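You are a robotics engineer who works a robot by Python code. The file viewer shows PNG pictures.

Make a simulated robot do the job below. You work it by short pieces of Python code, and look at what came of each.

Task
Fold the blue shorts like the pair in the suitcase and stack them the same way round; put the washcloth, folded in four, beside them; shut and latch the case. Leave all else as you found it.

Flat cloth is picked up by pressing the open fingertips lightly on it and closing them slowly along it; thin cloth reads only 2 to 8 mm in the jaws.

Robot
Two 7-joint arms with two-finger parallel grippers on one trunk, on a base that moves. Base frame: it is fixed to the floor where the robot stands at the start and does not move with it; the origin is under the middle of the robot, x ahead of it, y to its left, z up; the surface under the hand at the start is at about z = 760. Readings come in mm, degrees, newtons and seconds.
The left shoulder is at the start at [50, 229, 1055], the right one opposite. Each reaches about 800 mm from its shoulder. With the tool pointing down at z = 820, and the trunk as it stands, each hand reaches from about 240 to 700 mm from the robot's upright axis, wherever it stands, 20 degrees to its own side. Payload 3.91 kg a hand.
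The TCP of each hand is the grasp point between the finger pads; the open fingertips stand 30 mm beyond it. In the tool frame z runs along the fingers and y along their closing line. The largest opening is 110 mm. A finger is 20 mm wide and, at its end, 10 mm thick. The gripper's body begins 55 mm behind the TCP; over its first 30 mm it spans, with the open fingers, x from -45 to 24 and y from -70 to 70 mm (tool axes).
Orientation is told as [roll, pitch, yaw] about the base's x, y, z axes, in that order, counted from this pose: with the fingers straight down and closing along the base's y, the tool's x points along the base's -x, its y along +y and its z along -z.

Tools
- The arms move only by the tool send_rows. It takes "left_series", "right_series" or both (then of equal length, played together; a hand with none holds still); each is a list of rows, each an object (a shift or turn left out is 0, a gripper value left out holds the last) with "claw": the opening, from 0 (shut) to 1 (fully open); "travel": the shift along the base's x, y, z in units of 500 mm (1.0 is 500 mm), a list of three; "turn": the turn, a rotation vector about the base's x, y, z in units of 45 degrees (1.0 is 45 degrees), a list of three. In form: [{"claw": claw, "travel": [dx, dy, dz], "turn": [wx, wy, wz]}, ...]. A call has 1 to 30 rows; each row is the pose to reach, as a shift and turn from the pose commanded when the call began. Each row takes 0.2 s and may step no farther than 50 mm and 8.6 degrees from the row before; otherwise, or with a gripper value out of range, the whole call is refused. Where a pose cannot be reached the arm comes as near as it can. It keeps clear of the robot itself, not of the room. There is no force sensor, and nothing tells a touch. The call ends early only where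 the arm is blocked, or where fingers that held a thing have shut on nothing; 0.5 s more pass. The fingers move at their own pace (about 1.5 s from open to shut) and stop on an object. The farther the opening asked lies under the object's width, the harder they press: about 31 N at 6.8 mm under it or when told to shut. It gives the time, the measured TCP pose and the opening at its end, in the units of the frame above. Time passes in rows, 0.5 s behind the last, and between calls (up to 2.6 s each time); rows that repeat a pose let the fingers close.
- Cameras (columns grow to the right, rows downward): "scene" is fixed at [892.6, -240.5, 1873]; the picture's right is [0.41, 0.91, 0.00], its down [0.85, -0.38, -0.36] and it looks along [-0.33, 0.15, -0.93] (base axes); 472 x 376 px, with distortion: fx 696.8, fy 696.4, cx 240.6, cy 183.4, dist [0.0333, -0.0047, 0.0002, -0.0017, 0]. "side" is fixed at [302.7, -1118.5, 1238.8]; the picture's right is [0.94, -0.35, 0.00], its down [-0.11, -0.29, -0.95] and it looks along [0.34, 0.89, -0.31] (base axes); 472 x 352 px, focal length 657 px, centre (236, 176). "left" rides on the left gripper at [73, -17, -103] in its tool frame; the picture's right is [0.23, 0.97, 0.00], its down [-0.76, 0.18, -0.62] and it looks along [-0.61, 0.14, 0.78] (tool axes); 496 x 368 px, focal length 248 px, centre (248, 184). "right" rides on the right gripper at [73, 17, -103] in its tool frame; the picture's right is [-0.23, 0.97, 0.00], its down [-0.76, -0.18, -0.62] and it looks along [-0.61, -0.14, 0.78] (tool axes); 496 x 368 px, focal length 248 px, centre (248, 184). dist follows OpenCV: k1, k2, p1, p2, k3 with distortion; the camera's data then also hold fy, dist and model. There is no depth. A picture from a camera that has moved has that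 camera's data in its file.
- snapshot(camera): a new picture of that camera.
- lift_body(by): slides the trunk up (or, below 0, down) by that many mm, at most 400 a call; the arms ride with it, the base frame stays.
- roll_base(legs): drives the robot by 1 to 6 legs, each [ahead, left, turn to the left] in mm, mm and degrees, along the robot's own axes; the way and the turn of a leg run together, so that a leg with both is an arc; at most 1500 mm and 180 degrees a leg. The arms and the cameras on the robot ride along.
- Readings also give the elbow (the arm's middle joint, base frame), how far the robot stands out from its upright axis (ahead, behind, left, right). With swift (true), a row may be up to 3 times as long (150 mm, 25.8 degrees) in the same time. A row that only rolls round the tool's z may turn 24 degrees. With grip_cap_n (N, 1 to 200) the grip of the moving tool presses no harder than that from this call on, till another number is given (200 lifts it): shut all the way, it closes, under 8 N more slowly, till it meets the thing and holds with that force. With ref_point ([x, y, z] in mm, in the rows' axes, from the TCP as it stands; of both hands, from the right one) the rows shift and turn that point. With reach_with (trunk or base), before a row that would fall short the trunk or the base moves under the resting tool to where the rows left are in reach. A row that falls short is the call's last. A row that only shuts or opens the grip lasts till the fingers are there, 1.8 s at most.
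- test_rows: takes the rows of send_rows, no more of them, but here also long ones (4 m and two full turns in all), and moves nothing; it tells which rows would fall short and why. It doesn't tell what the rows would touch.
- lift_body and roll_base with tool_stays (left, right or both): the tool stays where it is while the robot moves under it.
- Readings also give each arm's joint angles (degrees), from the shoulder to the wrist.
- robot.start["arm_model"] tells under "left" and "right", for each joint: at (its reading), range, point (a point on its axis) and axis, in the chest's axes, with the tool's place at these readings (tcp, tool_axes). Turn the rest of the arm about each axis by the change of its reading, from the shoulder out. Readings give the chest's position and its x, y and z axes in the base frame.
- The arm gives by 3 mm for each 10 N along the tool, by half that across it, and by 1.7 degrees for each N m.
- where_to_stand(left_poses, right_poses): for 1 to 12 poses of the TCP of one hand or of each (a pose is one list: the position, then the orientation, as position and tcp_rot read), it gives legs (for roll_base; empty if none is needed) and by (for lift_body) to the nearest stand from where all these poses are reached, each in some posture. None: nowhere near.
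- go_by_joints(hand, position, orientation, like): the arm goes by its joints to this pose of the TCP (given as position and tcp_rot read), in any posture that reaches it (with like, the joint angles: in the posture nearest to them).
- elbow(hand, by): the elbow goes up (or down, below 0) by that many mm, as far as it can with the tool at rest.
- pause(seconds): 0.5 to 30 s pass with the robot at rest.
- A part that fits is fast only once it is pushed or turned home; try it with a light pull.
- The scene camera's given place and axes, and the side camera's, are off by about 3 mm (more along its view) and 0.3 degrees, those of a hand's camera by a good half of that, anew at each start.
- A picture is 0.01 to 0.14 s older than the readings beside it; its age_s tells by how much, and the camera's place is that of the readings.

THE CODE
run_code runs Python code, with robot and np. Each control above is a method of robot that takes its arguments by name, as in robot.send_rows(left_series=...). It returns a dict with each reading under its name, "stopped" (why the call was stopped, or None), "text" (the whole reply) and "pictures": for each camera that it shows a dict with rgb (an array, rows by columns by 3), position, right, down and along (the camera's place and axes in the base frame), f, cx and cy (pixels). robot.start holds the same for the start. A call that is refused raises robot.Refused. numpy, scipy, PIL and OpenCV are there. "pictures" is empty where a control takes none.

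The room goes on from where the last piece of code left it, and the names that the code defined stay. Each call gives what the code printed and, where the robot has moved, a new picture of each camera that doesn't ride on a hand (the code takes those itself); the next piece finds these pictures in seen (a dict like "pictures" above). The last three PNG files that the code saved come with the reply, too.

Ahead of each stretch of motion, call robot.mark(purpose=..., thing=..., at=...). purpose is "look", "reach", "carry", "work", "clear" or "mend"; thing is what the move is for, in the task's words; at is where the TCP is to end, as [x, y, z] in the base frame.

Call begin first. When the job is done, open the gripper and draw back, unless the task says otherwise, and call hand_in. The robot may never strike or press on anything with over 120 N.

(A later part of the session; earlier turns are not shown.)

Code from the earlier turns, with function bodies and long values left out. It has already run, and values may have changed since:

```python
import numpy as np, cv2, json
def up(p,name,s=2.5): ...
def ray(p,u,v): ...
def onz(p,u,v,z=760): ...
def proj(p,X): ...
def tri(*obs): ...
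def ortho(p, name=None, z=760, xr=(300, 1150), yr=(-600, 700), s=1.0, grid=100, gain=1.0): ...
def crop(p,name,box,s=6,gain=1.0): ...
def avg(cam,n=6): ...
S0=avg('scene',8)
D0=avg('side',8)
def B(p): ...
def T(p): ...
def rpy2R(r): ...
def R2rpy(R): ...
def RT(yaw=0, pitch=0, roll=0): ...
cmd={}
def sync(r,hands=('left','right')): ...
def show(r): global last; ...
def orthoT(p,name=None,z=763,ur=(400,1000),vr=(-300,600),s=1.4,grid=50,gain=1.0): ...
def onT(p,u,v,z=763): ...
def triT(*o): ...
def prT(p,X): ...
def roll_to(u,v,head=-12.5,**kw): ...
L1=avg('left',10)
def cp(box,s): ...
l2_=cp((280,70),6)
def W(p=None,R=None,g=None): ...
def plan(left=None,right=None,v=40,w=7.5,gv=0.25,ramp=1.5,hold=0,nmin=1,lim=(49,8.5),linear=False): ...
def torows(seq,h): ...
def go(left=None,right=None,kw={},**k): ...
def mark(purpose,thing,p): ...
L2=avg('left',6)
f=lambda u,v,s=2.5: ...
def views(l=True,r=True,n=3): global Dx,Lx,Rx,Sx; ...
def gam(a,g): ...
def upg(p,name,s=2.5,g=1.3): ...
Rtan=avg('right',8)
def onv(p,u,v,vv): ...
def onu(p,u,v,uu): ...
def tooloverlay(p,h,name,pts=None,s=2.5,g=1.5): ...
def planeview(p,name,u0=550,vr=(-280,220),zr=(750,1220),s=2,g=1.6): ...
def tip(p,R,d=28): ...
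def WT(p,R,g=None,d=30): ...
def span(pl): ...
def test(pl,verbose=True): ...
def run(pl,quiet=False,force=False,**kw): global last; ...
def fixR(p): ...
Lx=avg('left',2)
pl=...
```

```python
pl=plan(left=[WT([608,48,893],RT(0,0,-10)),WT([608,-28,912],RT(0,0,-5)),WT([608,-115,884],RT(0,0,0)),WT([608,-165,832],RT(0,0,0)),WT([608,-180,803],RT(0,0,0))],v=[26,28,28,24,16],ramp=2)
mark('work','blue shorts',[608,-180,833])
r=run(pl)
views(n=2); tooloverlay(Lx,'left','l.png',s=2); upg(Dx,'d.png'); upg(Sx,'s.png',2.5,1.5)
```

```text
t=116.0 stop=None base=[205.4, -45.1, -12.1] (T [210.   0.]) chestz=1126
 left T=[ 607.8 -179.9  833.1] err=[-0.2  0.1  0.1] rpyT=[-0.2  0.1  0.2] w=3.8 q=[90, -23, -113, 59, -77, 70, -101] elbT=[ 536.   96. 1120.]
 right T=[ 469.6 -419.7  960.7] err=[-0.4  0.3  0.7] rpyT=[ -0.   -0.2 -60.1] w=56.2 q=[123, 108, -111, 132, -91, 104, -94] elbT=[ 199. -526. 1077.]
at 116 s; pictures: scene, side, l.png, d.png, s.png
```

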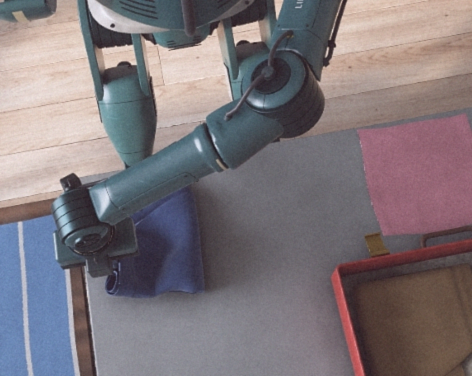

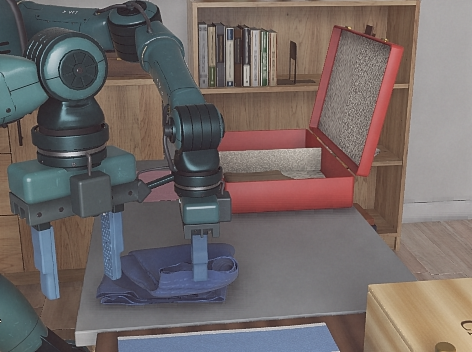

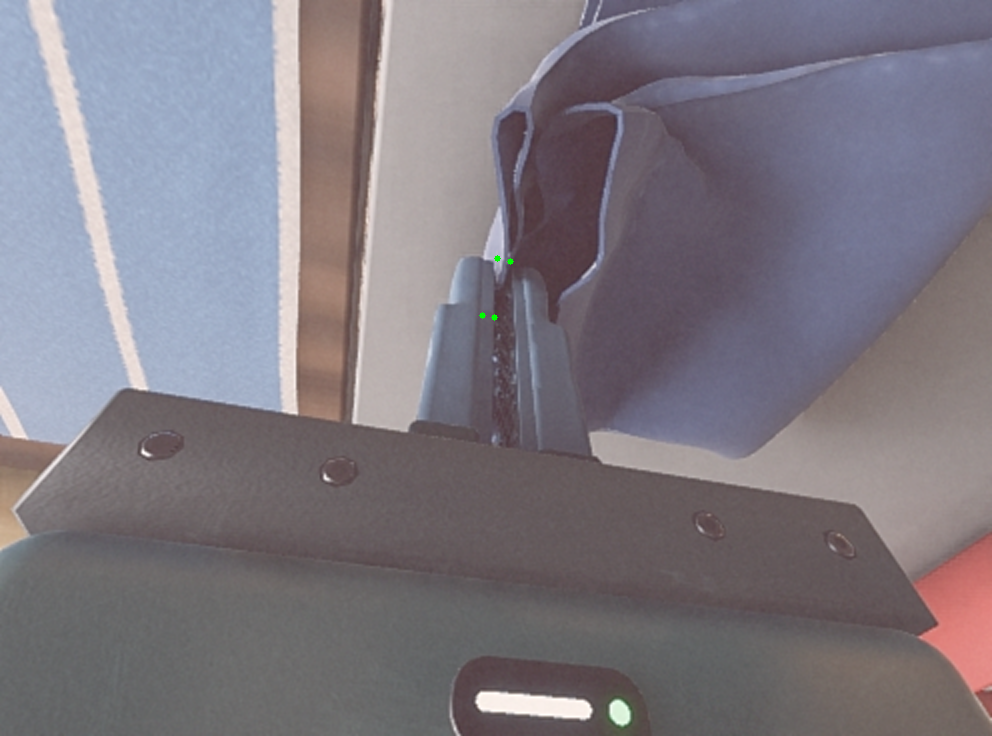

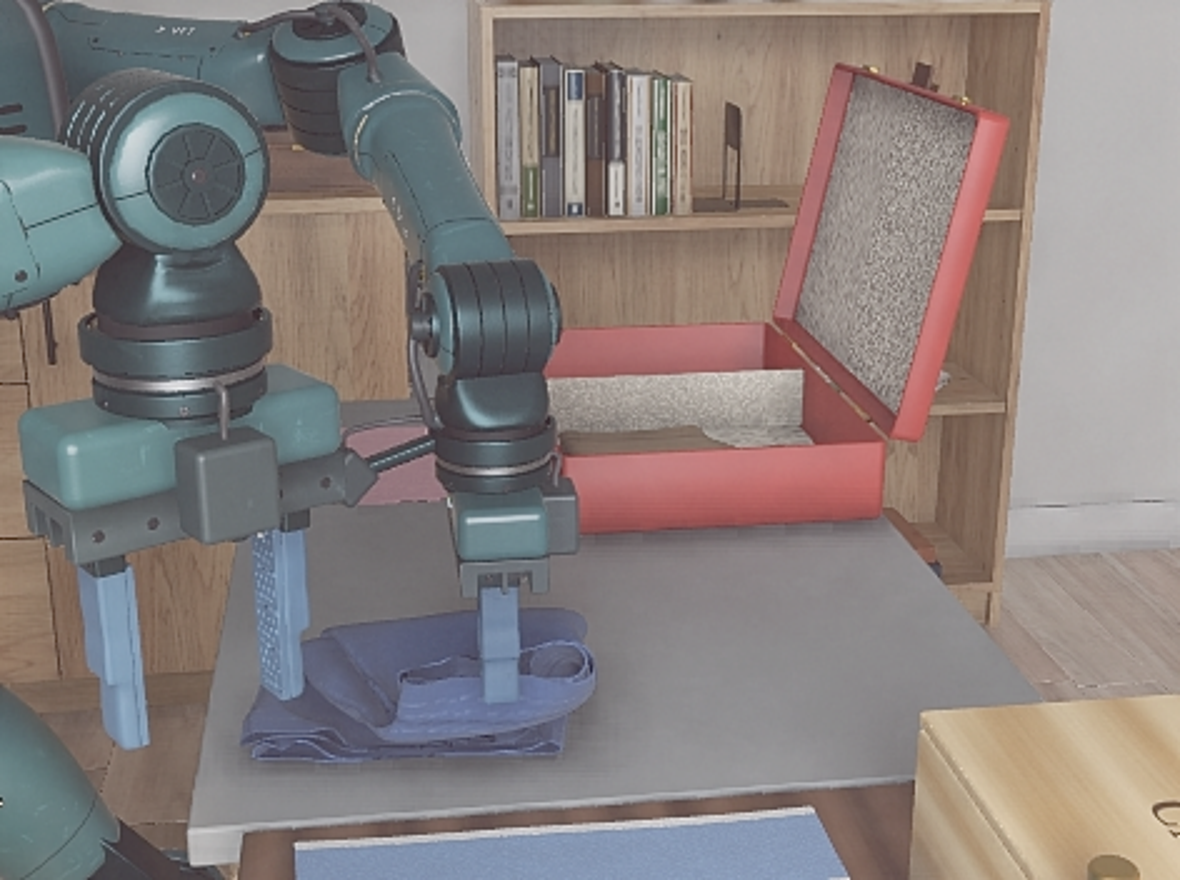

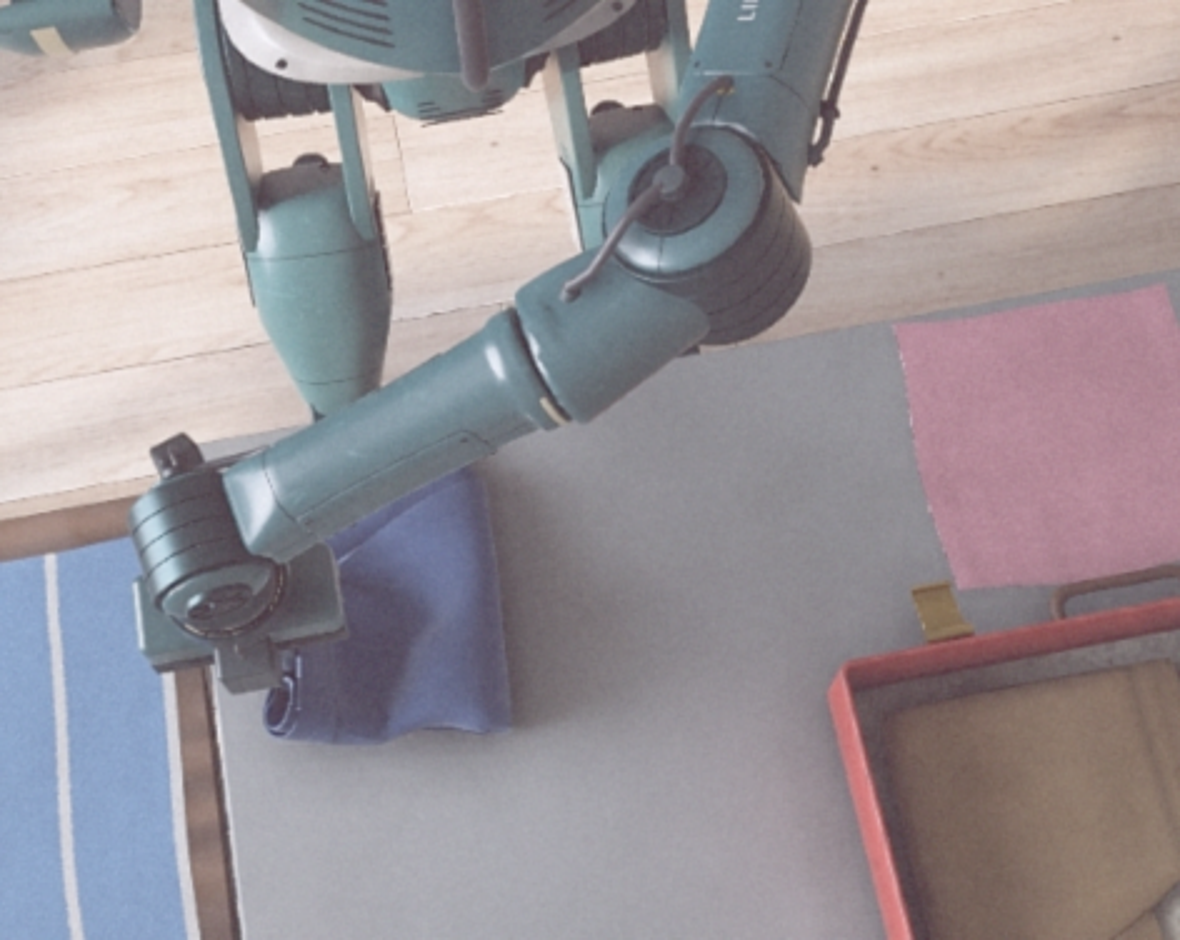

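```python
mark('work','blue shorts',[608,-210,806])
r=robot.roll_base(legs=[[0,-100,0]],tool_stays='left'); sync(r); show(r)
pl=plan(left=[WT([608,-194,792],RT(0,0,12)),WT([608,-203,779],RT(0,0,22))],v=10); test(pl)
```

```text
t=118.3 stop=stopped in leg 1: the robot was blocked (the scanner: something stands in the base's way); the commanded pose is now the measured one base=[203.0, -47.0, -12.4] (T [208.  -2.]) chestz=1126
 left T=[ 607.7 -179.2  833.2] err=[0. 0. 0.] rpyT=[-0.2  0.1  0.2] w=3.8 q=[91, -22, -113, 61, -77, 70, -100] elbT=[ 539.   97. 1122.]
 right T=[ 469.7 -424.9  960.8] err=[0. 0. 0.] rpyT=[  0.   -0.2 -60.2] w=56.2 q=[123, 108, -111, 132, -91, 104, -94] elbT=[ 199. -532. 1077.]
rows 6 left hand would fall short: row 2, 3, 4, 5, 6 (row 2: joint 2 at its end (1 is at the shoulder); short by 4.0 mm and 2.0 degrees; no clear posture reaches the last pose from here; it does with the base 0.0 mm ahead and -100.0 to the left; it does with the tool turned by [-29.0, 6.0, 0.0] degrees about the base axes; with reach_with the robot looks for a place from which the rows are in reach)
at 118 s; pictures: scene, side
```

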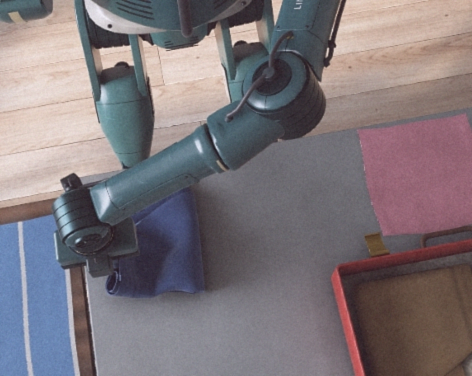

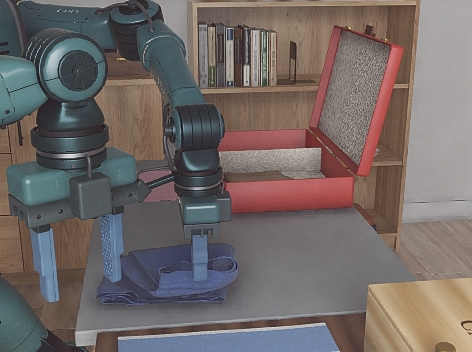

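```python
pl=plan(left=[WT([608,-188,794],RT(0,0,-2)),WT([608,-192,793],RT(0,0,-4),0.22),WT([608,-215,792],RT(0,0,-12)),WT([608,-230,798],RT(0,0,-18)),WT([606,-222,850],RT(0,0,-18)),WT([595,-150,880],RT(0,0,-15),0.5)],v=[8,8,12,12,28,40],gv=0.1)
mark('clear','blue shorts',[595,-142,909])
r=run(pl)
views(n=2); tooloverlay(Lx,'left','l.png',s=2); crop(Dx,'d.png',(80,210,270,330),6,1.4); upg(Sx,'s.png',2.5,1.5)
```

```text
t=121.2 stop=None base=[203.0, -47.0, -12.4] (T [208.  -2.]) chestz=1126
 left T=[ 594.6 -141.9  909.6] err=[-0.4  0.4  0.6] rpyT=[-15.   0.   0.] w=54.7 q=[98, -2, -104, 88, -81, 61, -92] elbT=[ 563.  198. 1162.]
 right T=[ 469.7 -425.   960.8] err=[ 0.  -0.1  0. ] rpyT=[  0.   -0.2 -60.2] w=56.2 q=[123, 108, -111, 132, -91, 104, -94] elbT=[ 199. -532. 1077.]
at 121 s; pictures: scene, side, l.png, d.png, s.png
```

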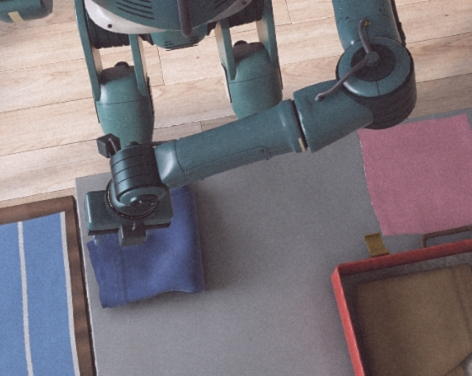

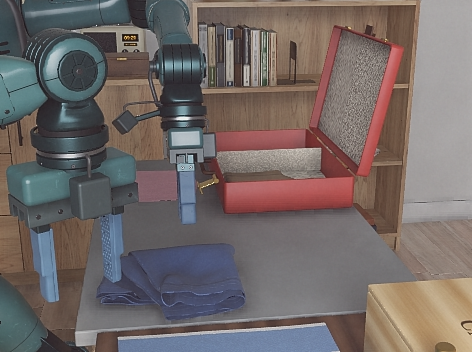

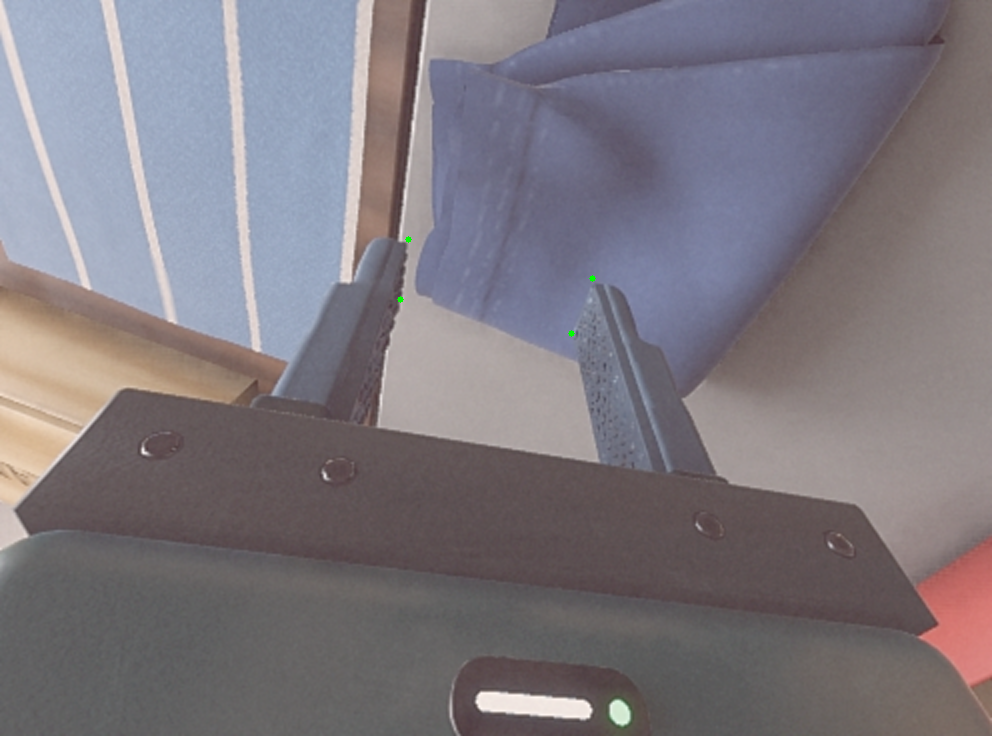

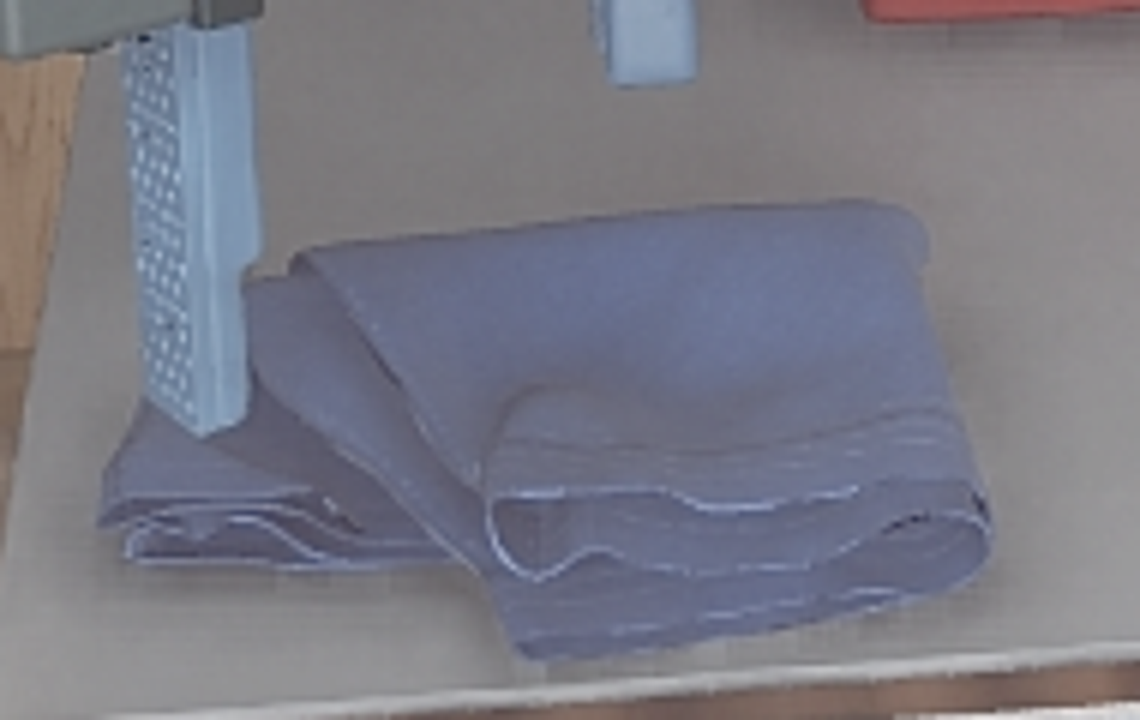

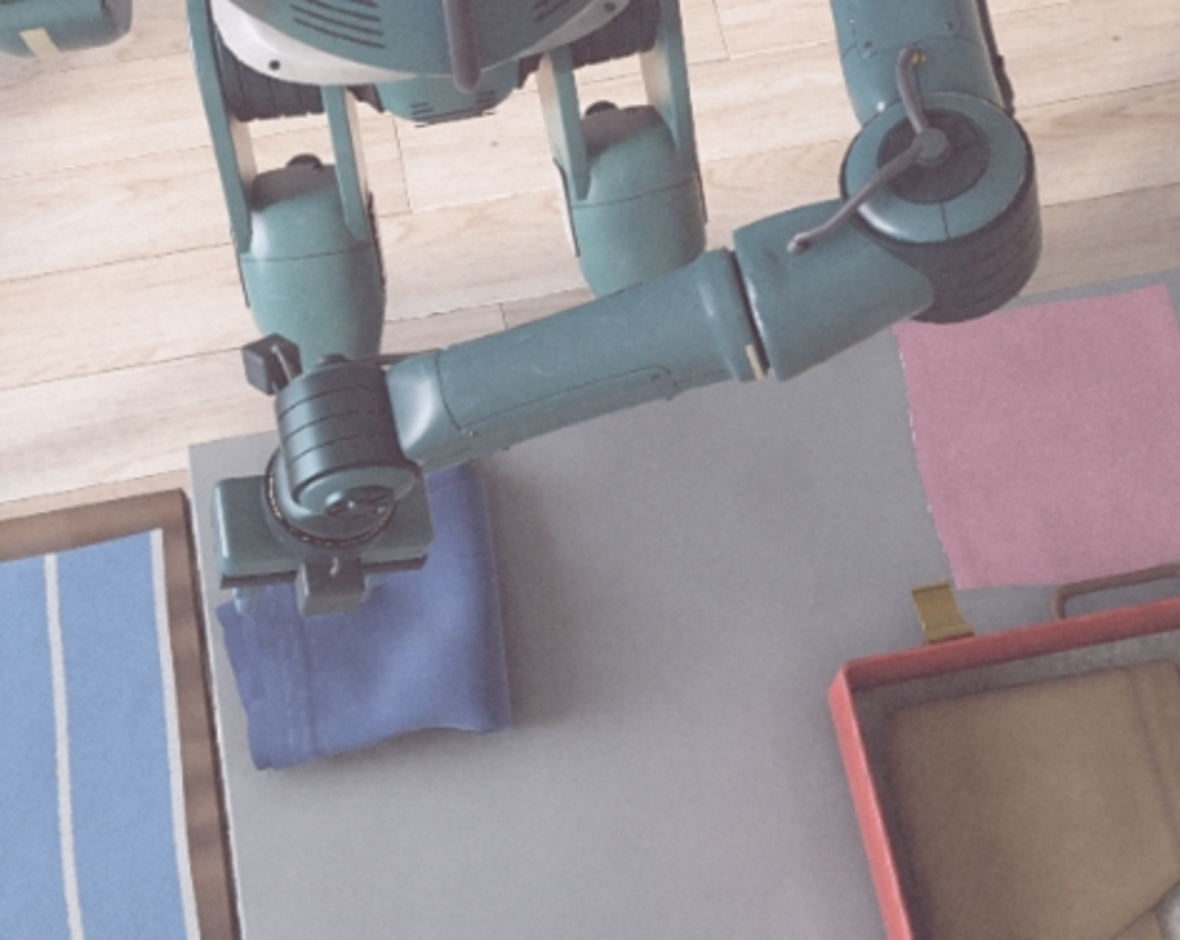

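```python
Lpk=Lx; Spk=Sx; Dpk=Dx
Rt=fixR(Rtan)
print('tan waist far corner',triT((L1,*l2_(775,765)),(Rt,*f(1200,180)),(L2,*f(797,570))), triT((L1,*l2_(775,765)),(L2,*f(797,570))))
print('tan waist near corner',triT((L1,*l2_(1057,415)),(S0,320+1040/7-.5,220+305/7-.5)))
print('divider top far',triT((D0,180+706/5-.5,15+663/5-.5),(Rt,*f(1228,302))), triT((D0,180+706/5-.5,15+663/5-.5),(L1,*l2_(800,990))))
print('divider bottom far',[onT(Rt,*f(1181,280),z) for z in (758,762)], 'left wall bottom',[onT(L1,*l2_(958,1022),z) for z in (758,762)])
print('back wall bottom',[onT(Rt,*f(960,318),z) for z in (758,762)],[onT(L1,*l2_(80,872),z) for z in (758,762)])
d4=cp((80,210),6)
print('fold near',triT((Lpk,*f(945,42,2)),(Dpk,*d4(292,262))),'fold far',triT((Lpk,*f(690,395,2)),(Dpk,*d4(915,215)),(Spk,*f(508,730))))
orthoT(Lpk,'o1.png',z=775,ur=(470,720),vr=(-250,30),s=3.5,gain=1.5,grid=20)
orthoT(Spk,'o2.png',z=775,ur=(470,720),vr=(-250,30),s=3.5,gain=1.8,grid=20)
```

```text
tan waist far corner (array([820.5, 368.2, 793.2]), [4.9, 7.8, 3.1]) (array([825.8, 369.5, 787.2]), [1.1, 1.1])
tan waist near corner (array([711.8, 378.7, 770.6]), [1.9, 1.9])
divider top far (array([938.9, 419.3, 818.3]), [9.6, 9.6]) (array([935.4, 445.2, 799.1]), [25.3, 25.3])
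divider bottom far [array([931.9, 417.1, 758. ]), array([929.4, 413.9, 762. ])] left wall bottom [array([939.8, 546.1, 758. ]), array([936.2, 540.3, 762. ])]
back wall bottom [array([923.9, 208.6, 758. ]), array([921.5, 206.7, 762. ])] [array([945. , 196.2, 758. ]), array([941.3, 194.2, 762. ])]
fold near (array([504.7, -40.4, 789.5]), [1.1, 1.1]) fold far (array([672.7, -49.5, 791.3]), [6.3, 4.8, 6.6])
at 121 s; pictures: o1.png, o2.png
```

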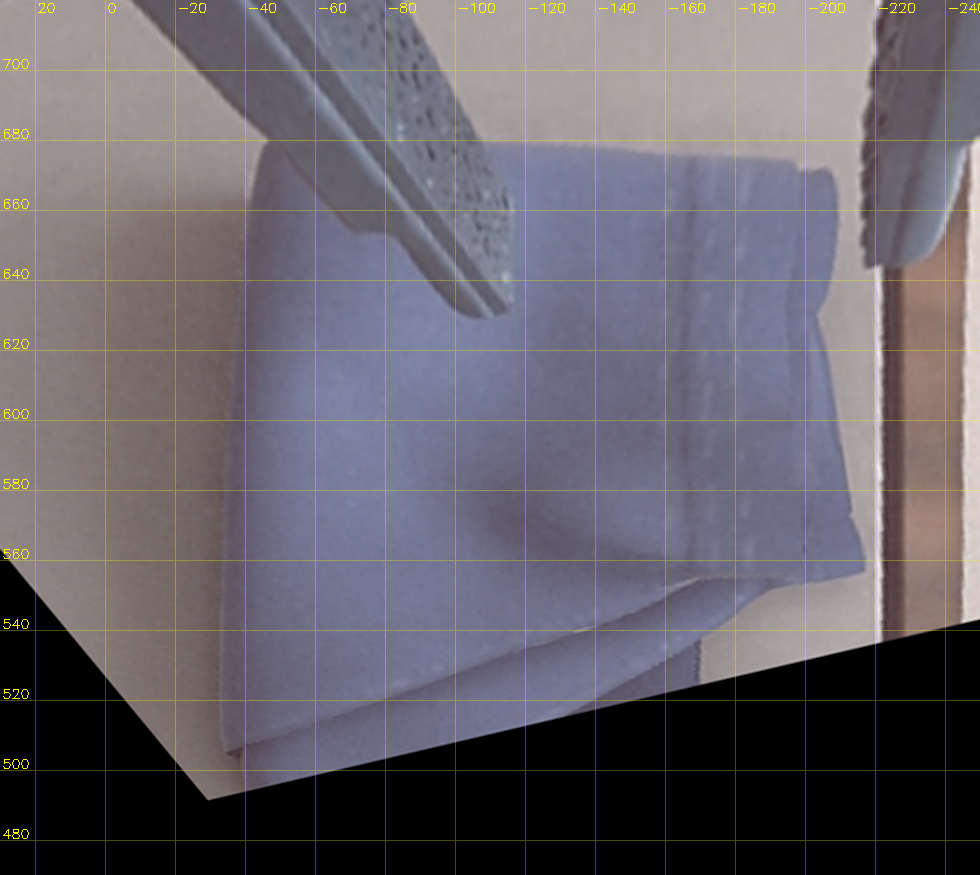

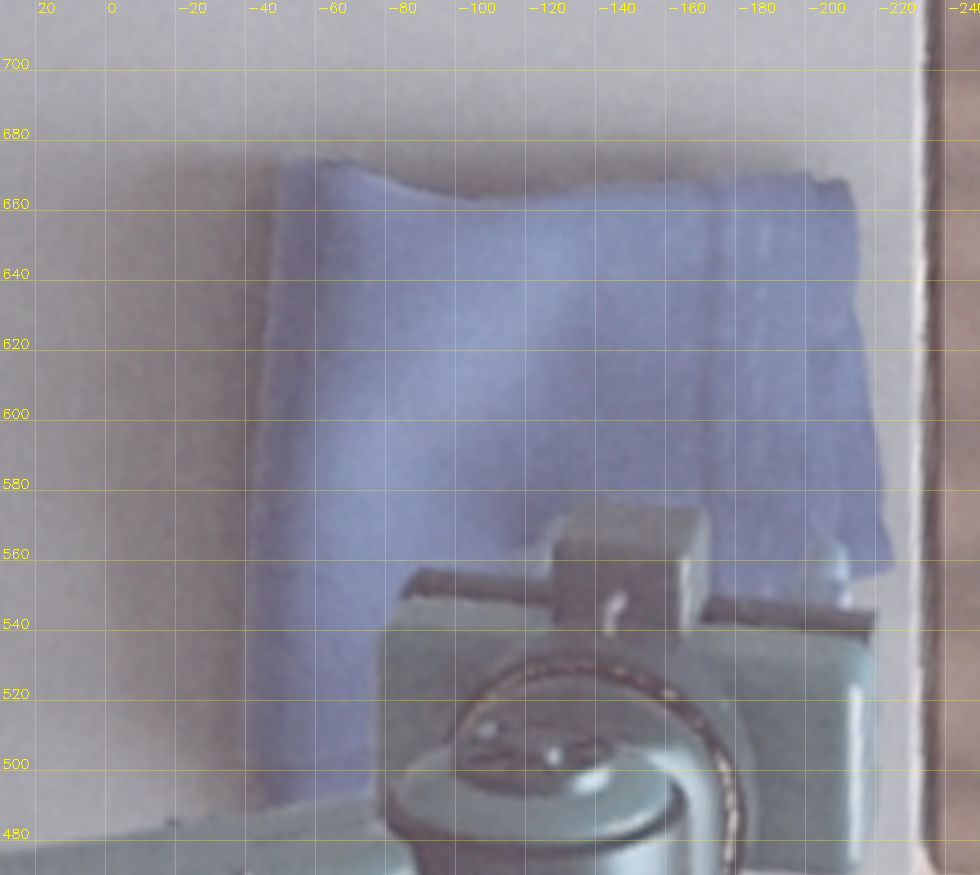

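```python
print({h:T(cmd[h][0]).round(1) for h in cmd})
def scoopW(u,vc,w,phi,zi,yaw=0):
    # tip centre such that the inner finger's inner edge is at height zi
    return WT([u,vc,zi-(w/2)*np.sin(np.radians(phi))],RT(yaw,0,-phi),w/110)
mark('reach','blue shorts',[585,-37,797])
r=go(left=[WT([587,-62,845],RT(-2,0,-14),0.55),WT([585,-44,800],RT(-3,0,-13)),scoopW(585,-44,60,13,774,-3)],v=[35,25,10])
views(n=2); tooloverlay(Lx,'left','l.png',s=2); crop(Dx,'d.png',(80,190,270,330),6,1.4)
```

```text
{'left': array([ 595. , -142.2,  909. ]), 'right': array([ 469.7, -424.9,  960.8])}
t=123.8 stop=None base=[203.0, -47.0, -12.3] (T [208.  -2.]) chestz=1125
 left T=[585.  -36.8 797.4] err=[-0.3  0.4  0.9] rpyT=[-13.   -0.2  -2.8] w=58.9 q=[90, 12, -116, 100, -95, 51, -94] elbT=[ 563.  274. 1115.]
 right T=[ 469.7 -424.9  960.8] err=[0. 0. 0.] rpyT=[  0.   -0.2 -60.2] w=56.2 q=[123, 108, -111, 132, -91, 104, -94] elbT=[ 199. -532. 1076.]
at 124 s; pictures: scene, side, l.png, d.png
```

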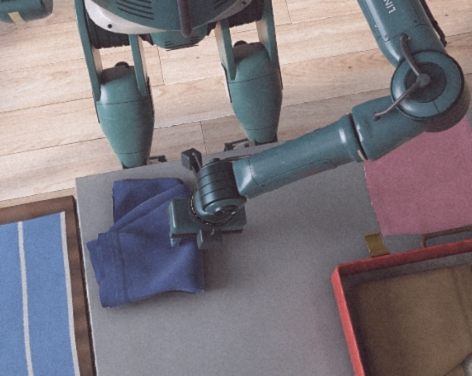

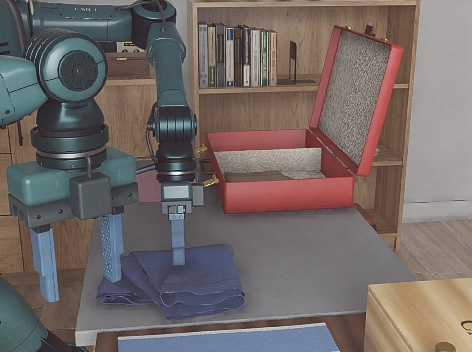

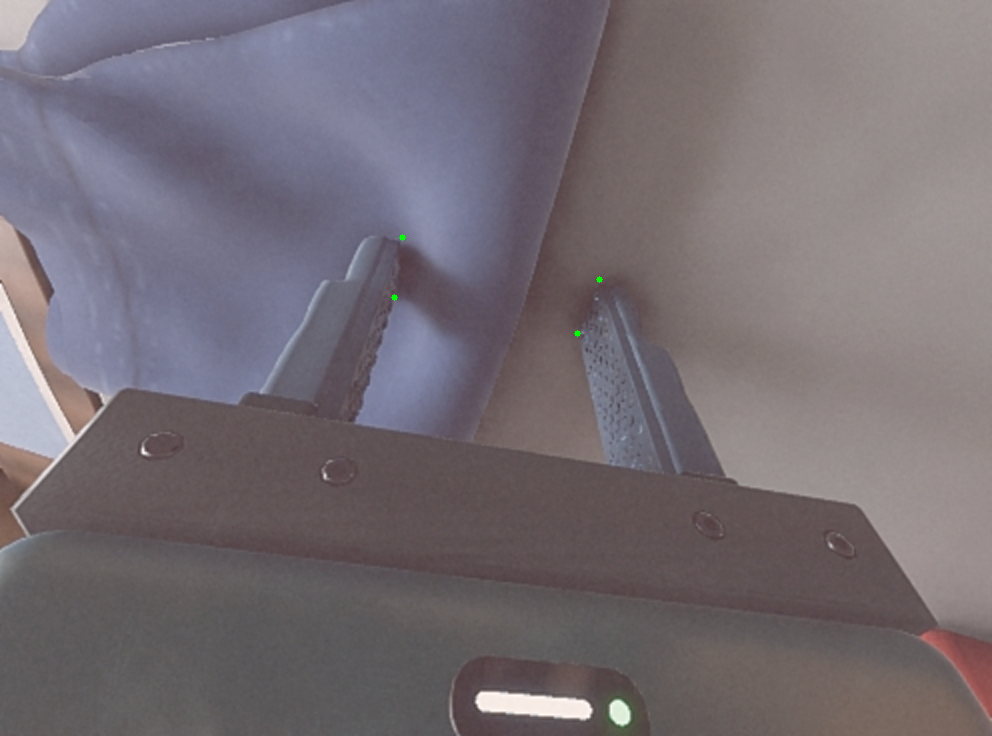

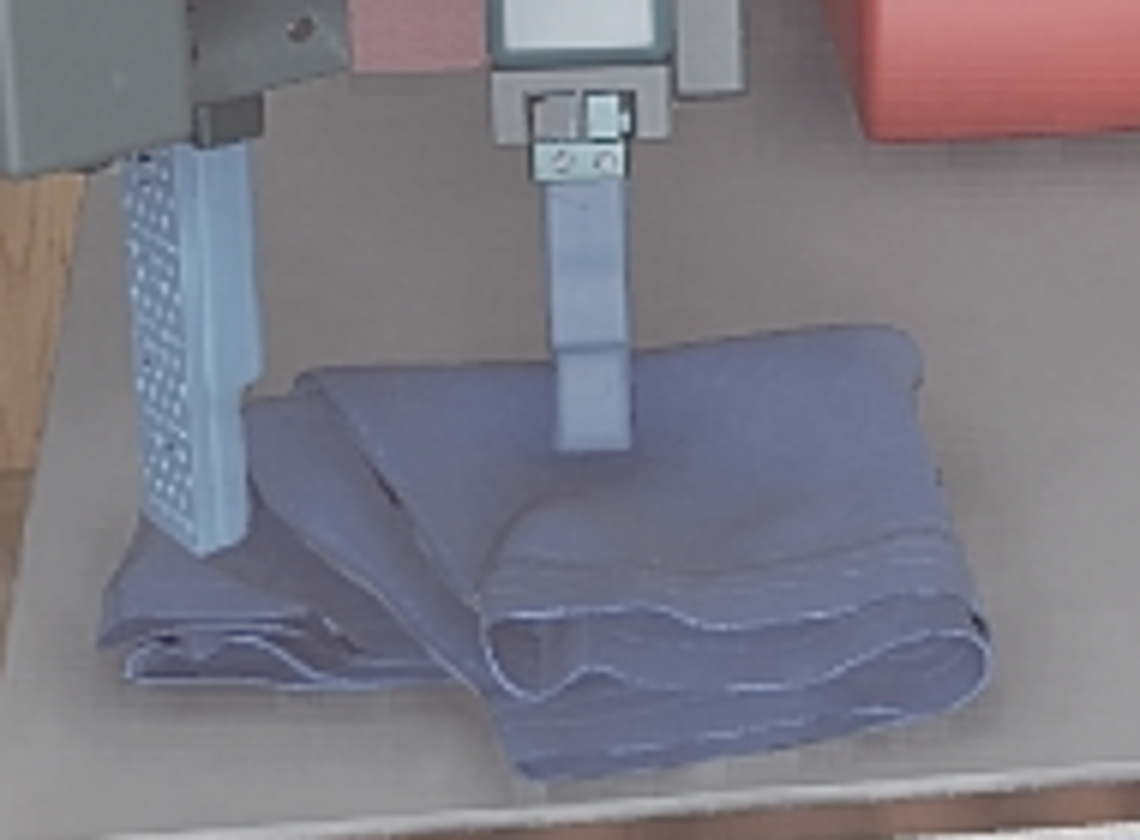

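```python
mark('work','blue shorts',[585,-30,797])
pl=plan(left=[scoopW(585,-44,58,12,771,-3),scoopW(585,-44,45,15,771,-3),scoopW(585,-44,30,21,771,-3),scoopW(585,-44,18,28,771,-3),WT([585,-44,767.5],RT(-3,0,-30),0.0)],gv=0.065,w=4,v=4,hold=1,ramp=0.5)
r=run(pl)
views(n=2); tooloverlay(Lx,'left','l.png',s=2); crop(Dx,'d.png',(80,190,270,330),6,1.4)
```

```text
t=125.9 stop=None base=[203.1, -47.0, -12.4] (T [208.  -2.]) chestz=1127
 left T=[585.7 -29.2 795.3] err=[-0.1 -0.2  1.8] rpyT=[-30.2  -0.1  -2.9] w=7.6 q=[84, 23, -115, 104, -96, 36, -103] elbT=[ 545.  334. 1088.]
 right T=[ 469.6 -424.9  960.9] err=[-0.1 -0.   0.1] rpyT=[  0.   -0.2 -60.2] w=56.2 q=[123, 108, -111, 132, -91, 104, -94] elbT=[ 199. -532. 1077.]
at 126 s; pictures: scene, side, l.png, d.png
```

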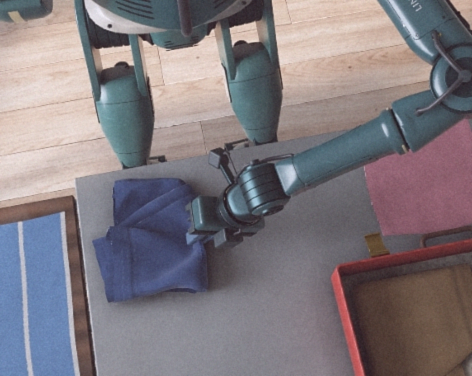

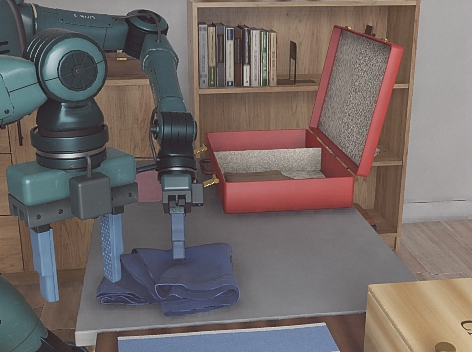

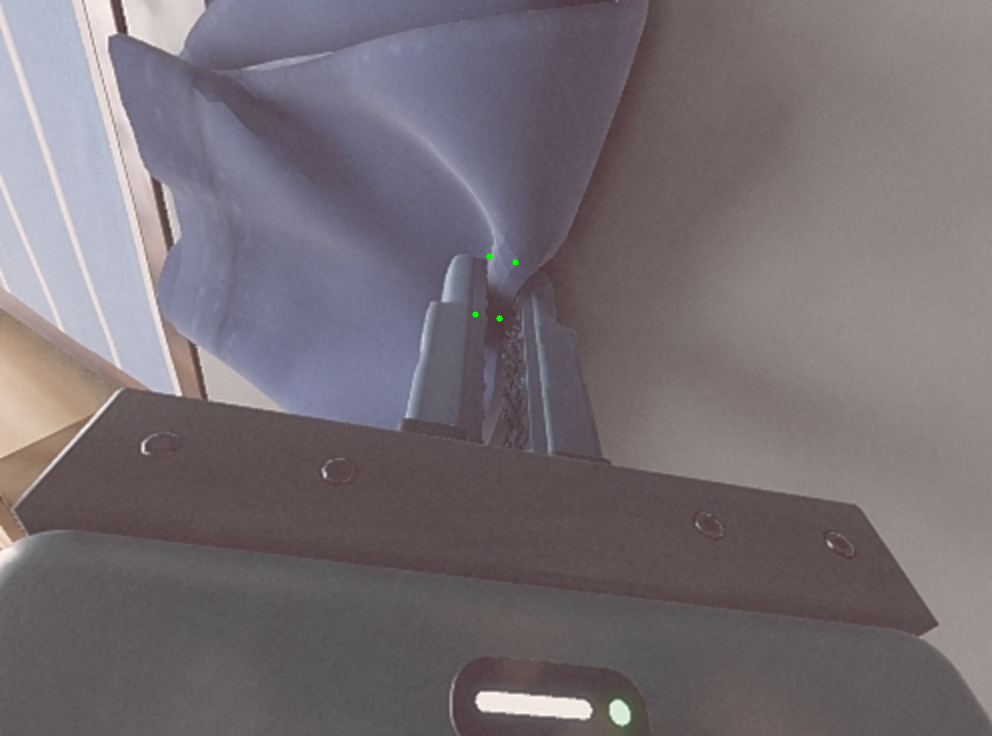

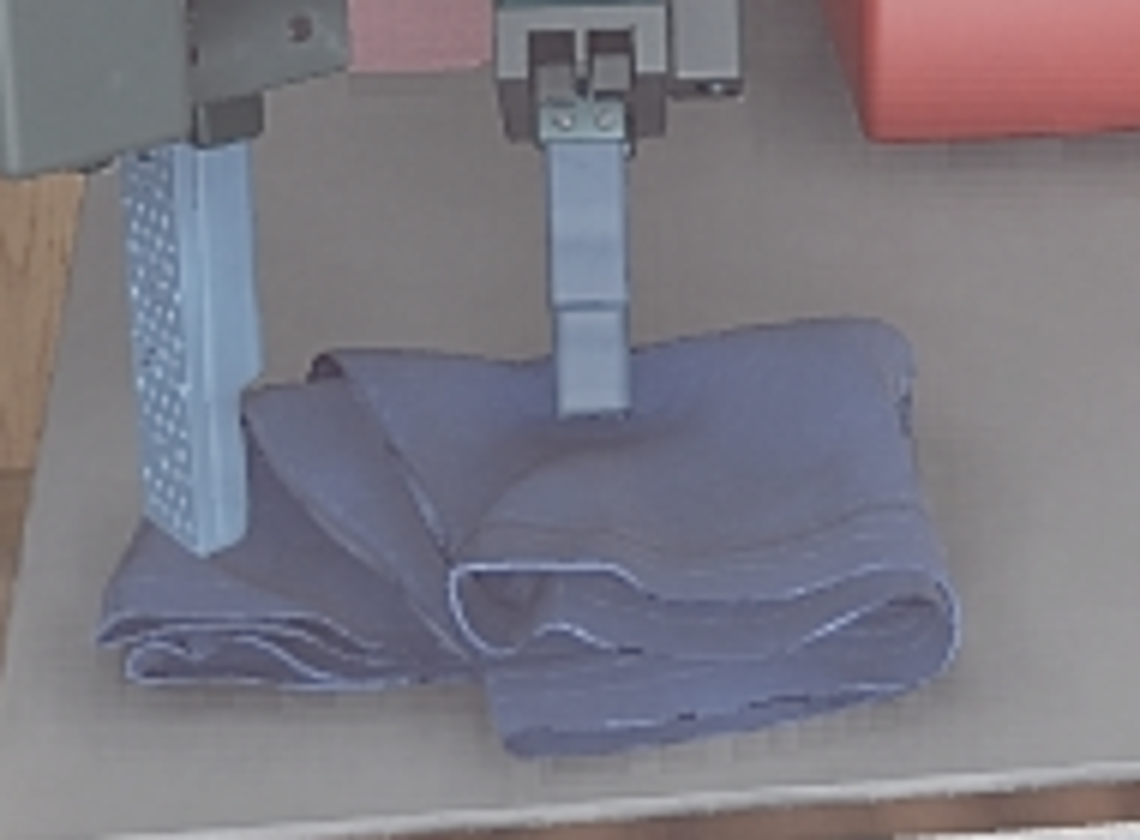

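```python
mark('mend','blue shorts',[585,-37,797])
pl=plan(left=[scoopW(585,-44,18,28,773,-3),scoopW(585,-44,30,21,773,-3),scoopW(585,-44,45,16,773,-3),scoopW(585,-43,66,12.5,772,-3)],gv=0.08,w=4,v=4,ramp=0.5)
r=run(pl)
views(n=2); tooloverlay(Lx,'left','l.png',s=2); crop(Dx,'d.png',(80,190,270,330),6,1.4)
orthoT(Lx,'o1.png',z=772,ur=(500,660),vr=(-130,30),s=5,gain=1.5,grid=20)
```

```text
t=128.0 stop=None base=[203.0, -47.0, -12.4] (T [208.  -2.]) chestz=1127
 left T=[585.  -40.3 798.1] err=[-0.3 -3.8  4. ] rpyT=[-12.9   0.1  -3.2] w=65.0 q=[90, 11, -116, 99, -94, 51, -95] elbT=[ 564.  271. 1115.]
 right T=[ 469.3 -425.4  960.6] err=[-0.4 -0.5 -0.2] rpyT=[  0.   -0.2 -60.2] w=56.2 q=[123, 108, -111, 132, -91, 104, -94] elbT=[ 199. -532. 1078.]
at 128 s; pictures: scene, side, l.png, d.png, o1.png
```

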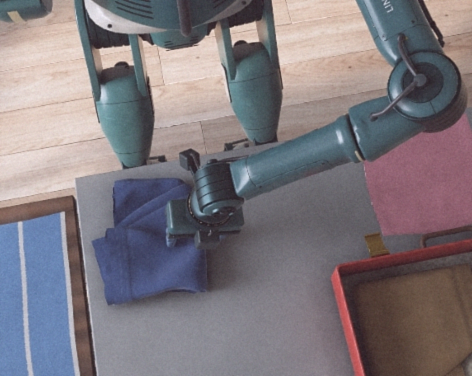

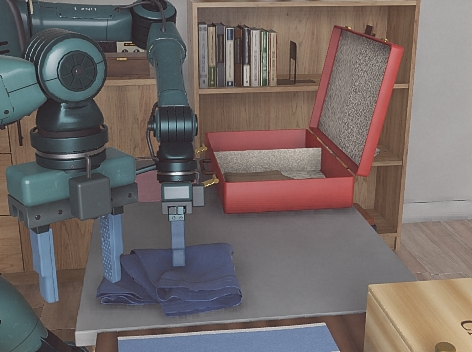

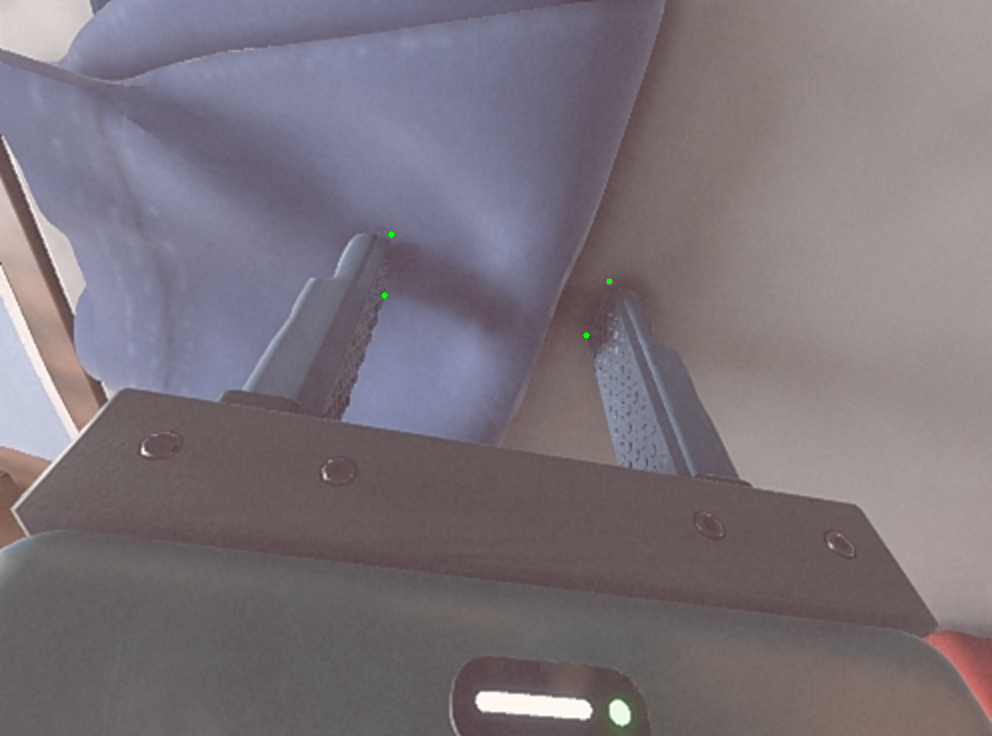

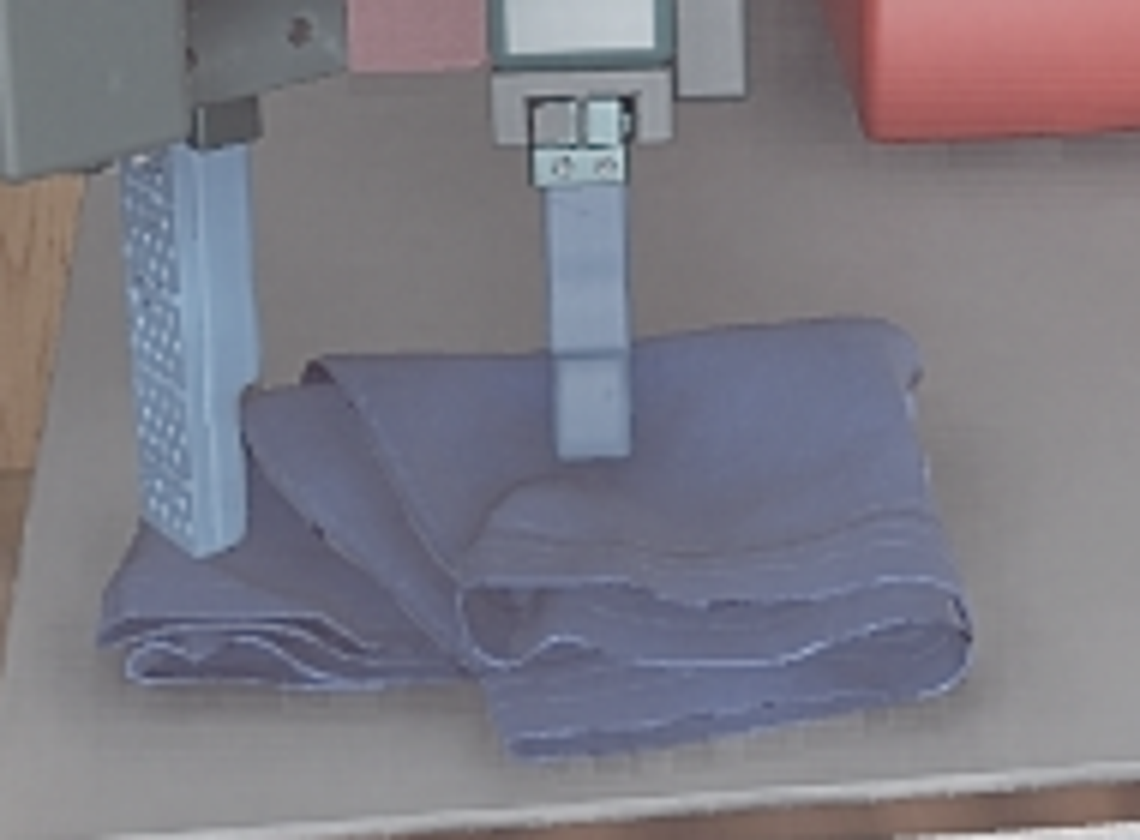

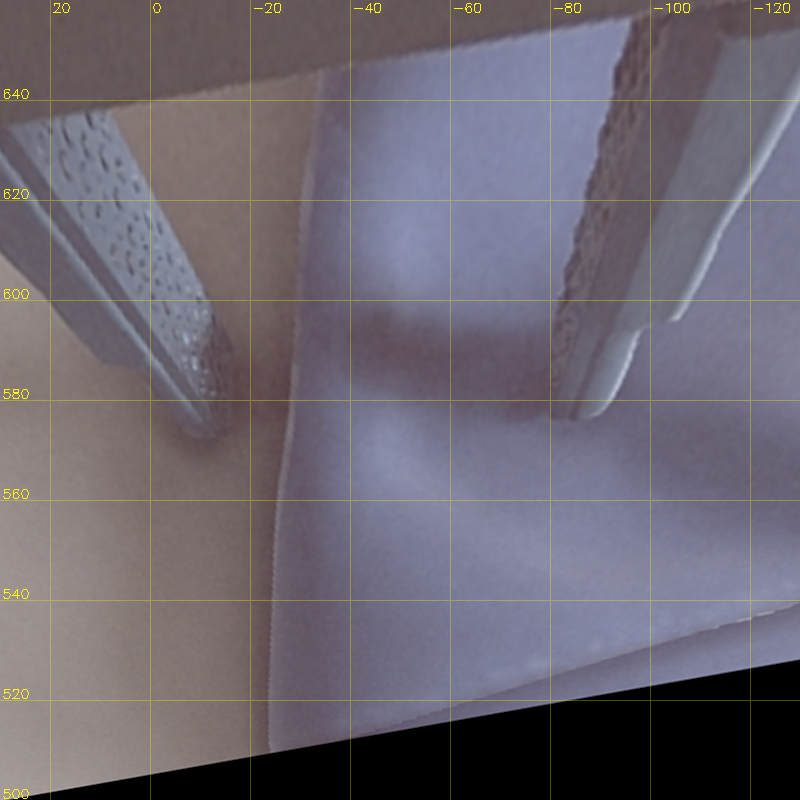

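```python
def scoop2(u,vi,w,phi,zi,yaw=0,g=None):
    a=np.radians(phi); y=np.radians(yaw)
    return WT([u-(w/2)*np.cos(a)*np.sin(y),vi+(w/2)*np.cos(a)*np.cos(y),zi-(w/2)*np.sin(a)],RT(yaw,0,-phi),w/110 if g is None else g)
mark('mend','blue shorts',[585,-53,790])
r=run(plan(left=[scoop2(583.5,-77,66,9.5,769.5,-3)],w=3,v=4))
pl=plan(left=[scoop2(583.5,-77,50,12.5,769.5,-3),scoop2(583.5,-77,36,16.5,769.5,-3),scoop2(583.5,-77,26,21,769.5,-3),scoop2(583.5,-77,19,27,770,-3),scoop2(583.5,-77,14,33,770.5,-3),scoop2(583.5,-77,12,36,771,-3,0.0)],gv=0.055,w=4,v=5,hold=1,ramp=0.5)
r=run(pl)
views(n=2); tooloverlay(Lx,'left','l.png',s=2); crop(Dx,'d.png',(80,190,270,330),6,1.4)
```

```text
t=128.8 stop=None base=[203.1, -46.9, -12.3] (T [208.  -2.]) chestz=1127
 left T=[585.2 -40.6 795.9] err=[-0.3 -1.1  2.3] rpyT=[-9.8  0.  -3.2] w=65.7 q=[90, 9, -117, 98, -93, 54, -94] elbT=[ 565.  261. 1118.]
 right T=[ 469.6 -424.9  960.8] err=[-0.1 -0.   0. ] rpyT=[  0.   -0.2 -60.2] w=56.2 q=[123, 108, -111, 132, -91, 104, -94] elbT=[ 199. -532. 1077.]
t=131.7 stop=None base=[203.0, -47.0, -12.4] (T [208.  -2.]) chestz=1126
 left T=[585.1 -54.2 793.3] err=[0.4 0.3 1.6] rpyT=[-36.2  -0.1  -2.9] w=8.4 q=[81, 22, -113, 102, -95, 31, -105] elbT=[ 545.  327. 1073.]
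 right T=[ 469.6 -424.8  961. ] err=[-0.1  0.1  0.2] rpyT=[  0.   -0.2 -60.2] w=56.2 q=[123, 108, -111, 132, -91, 104, -94] elbT=[ 199. -532. 1077.]
at 132 s; pictures: scene, side, l.png, d.png
```

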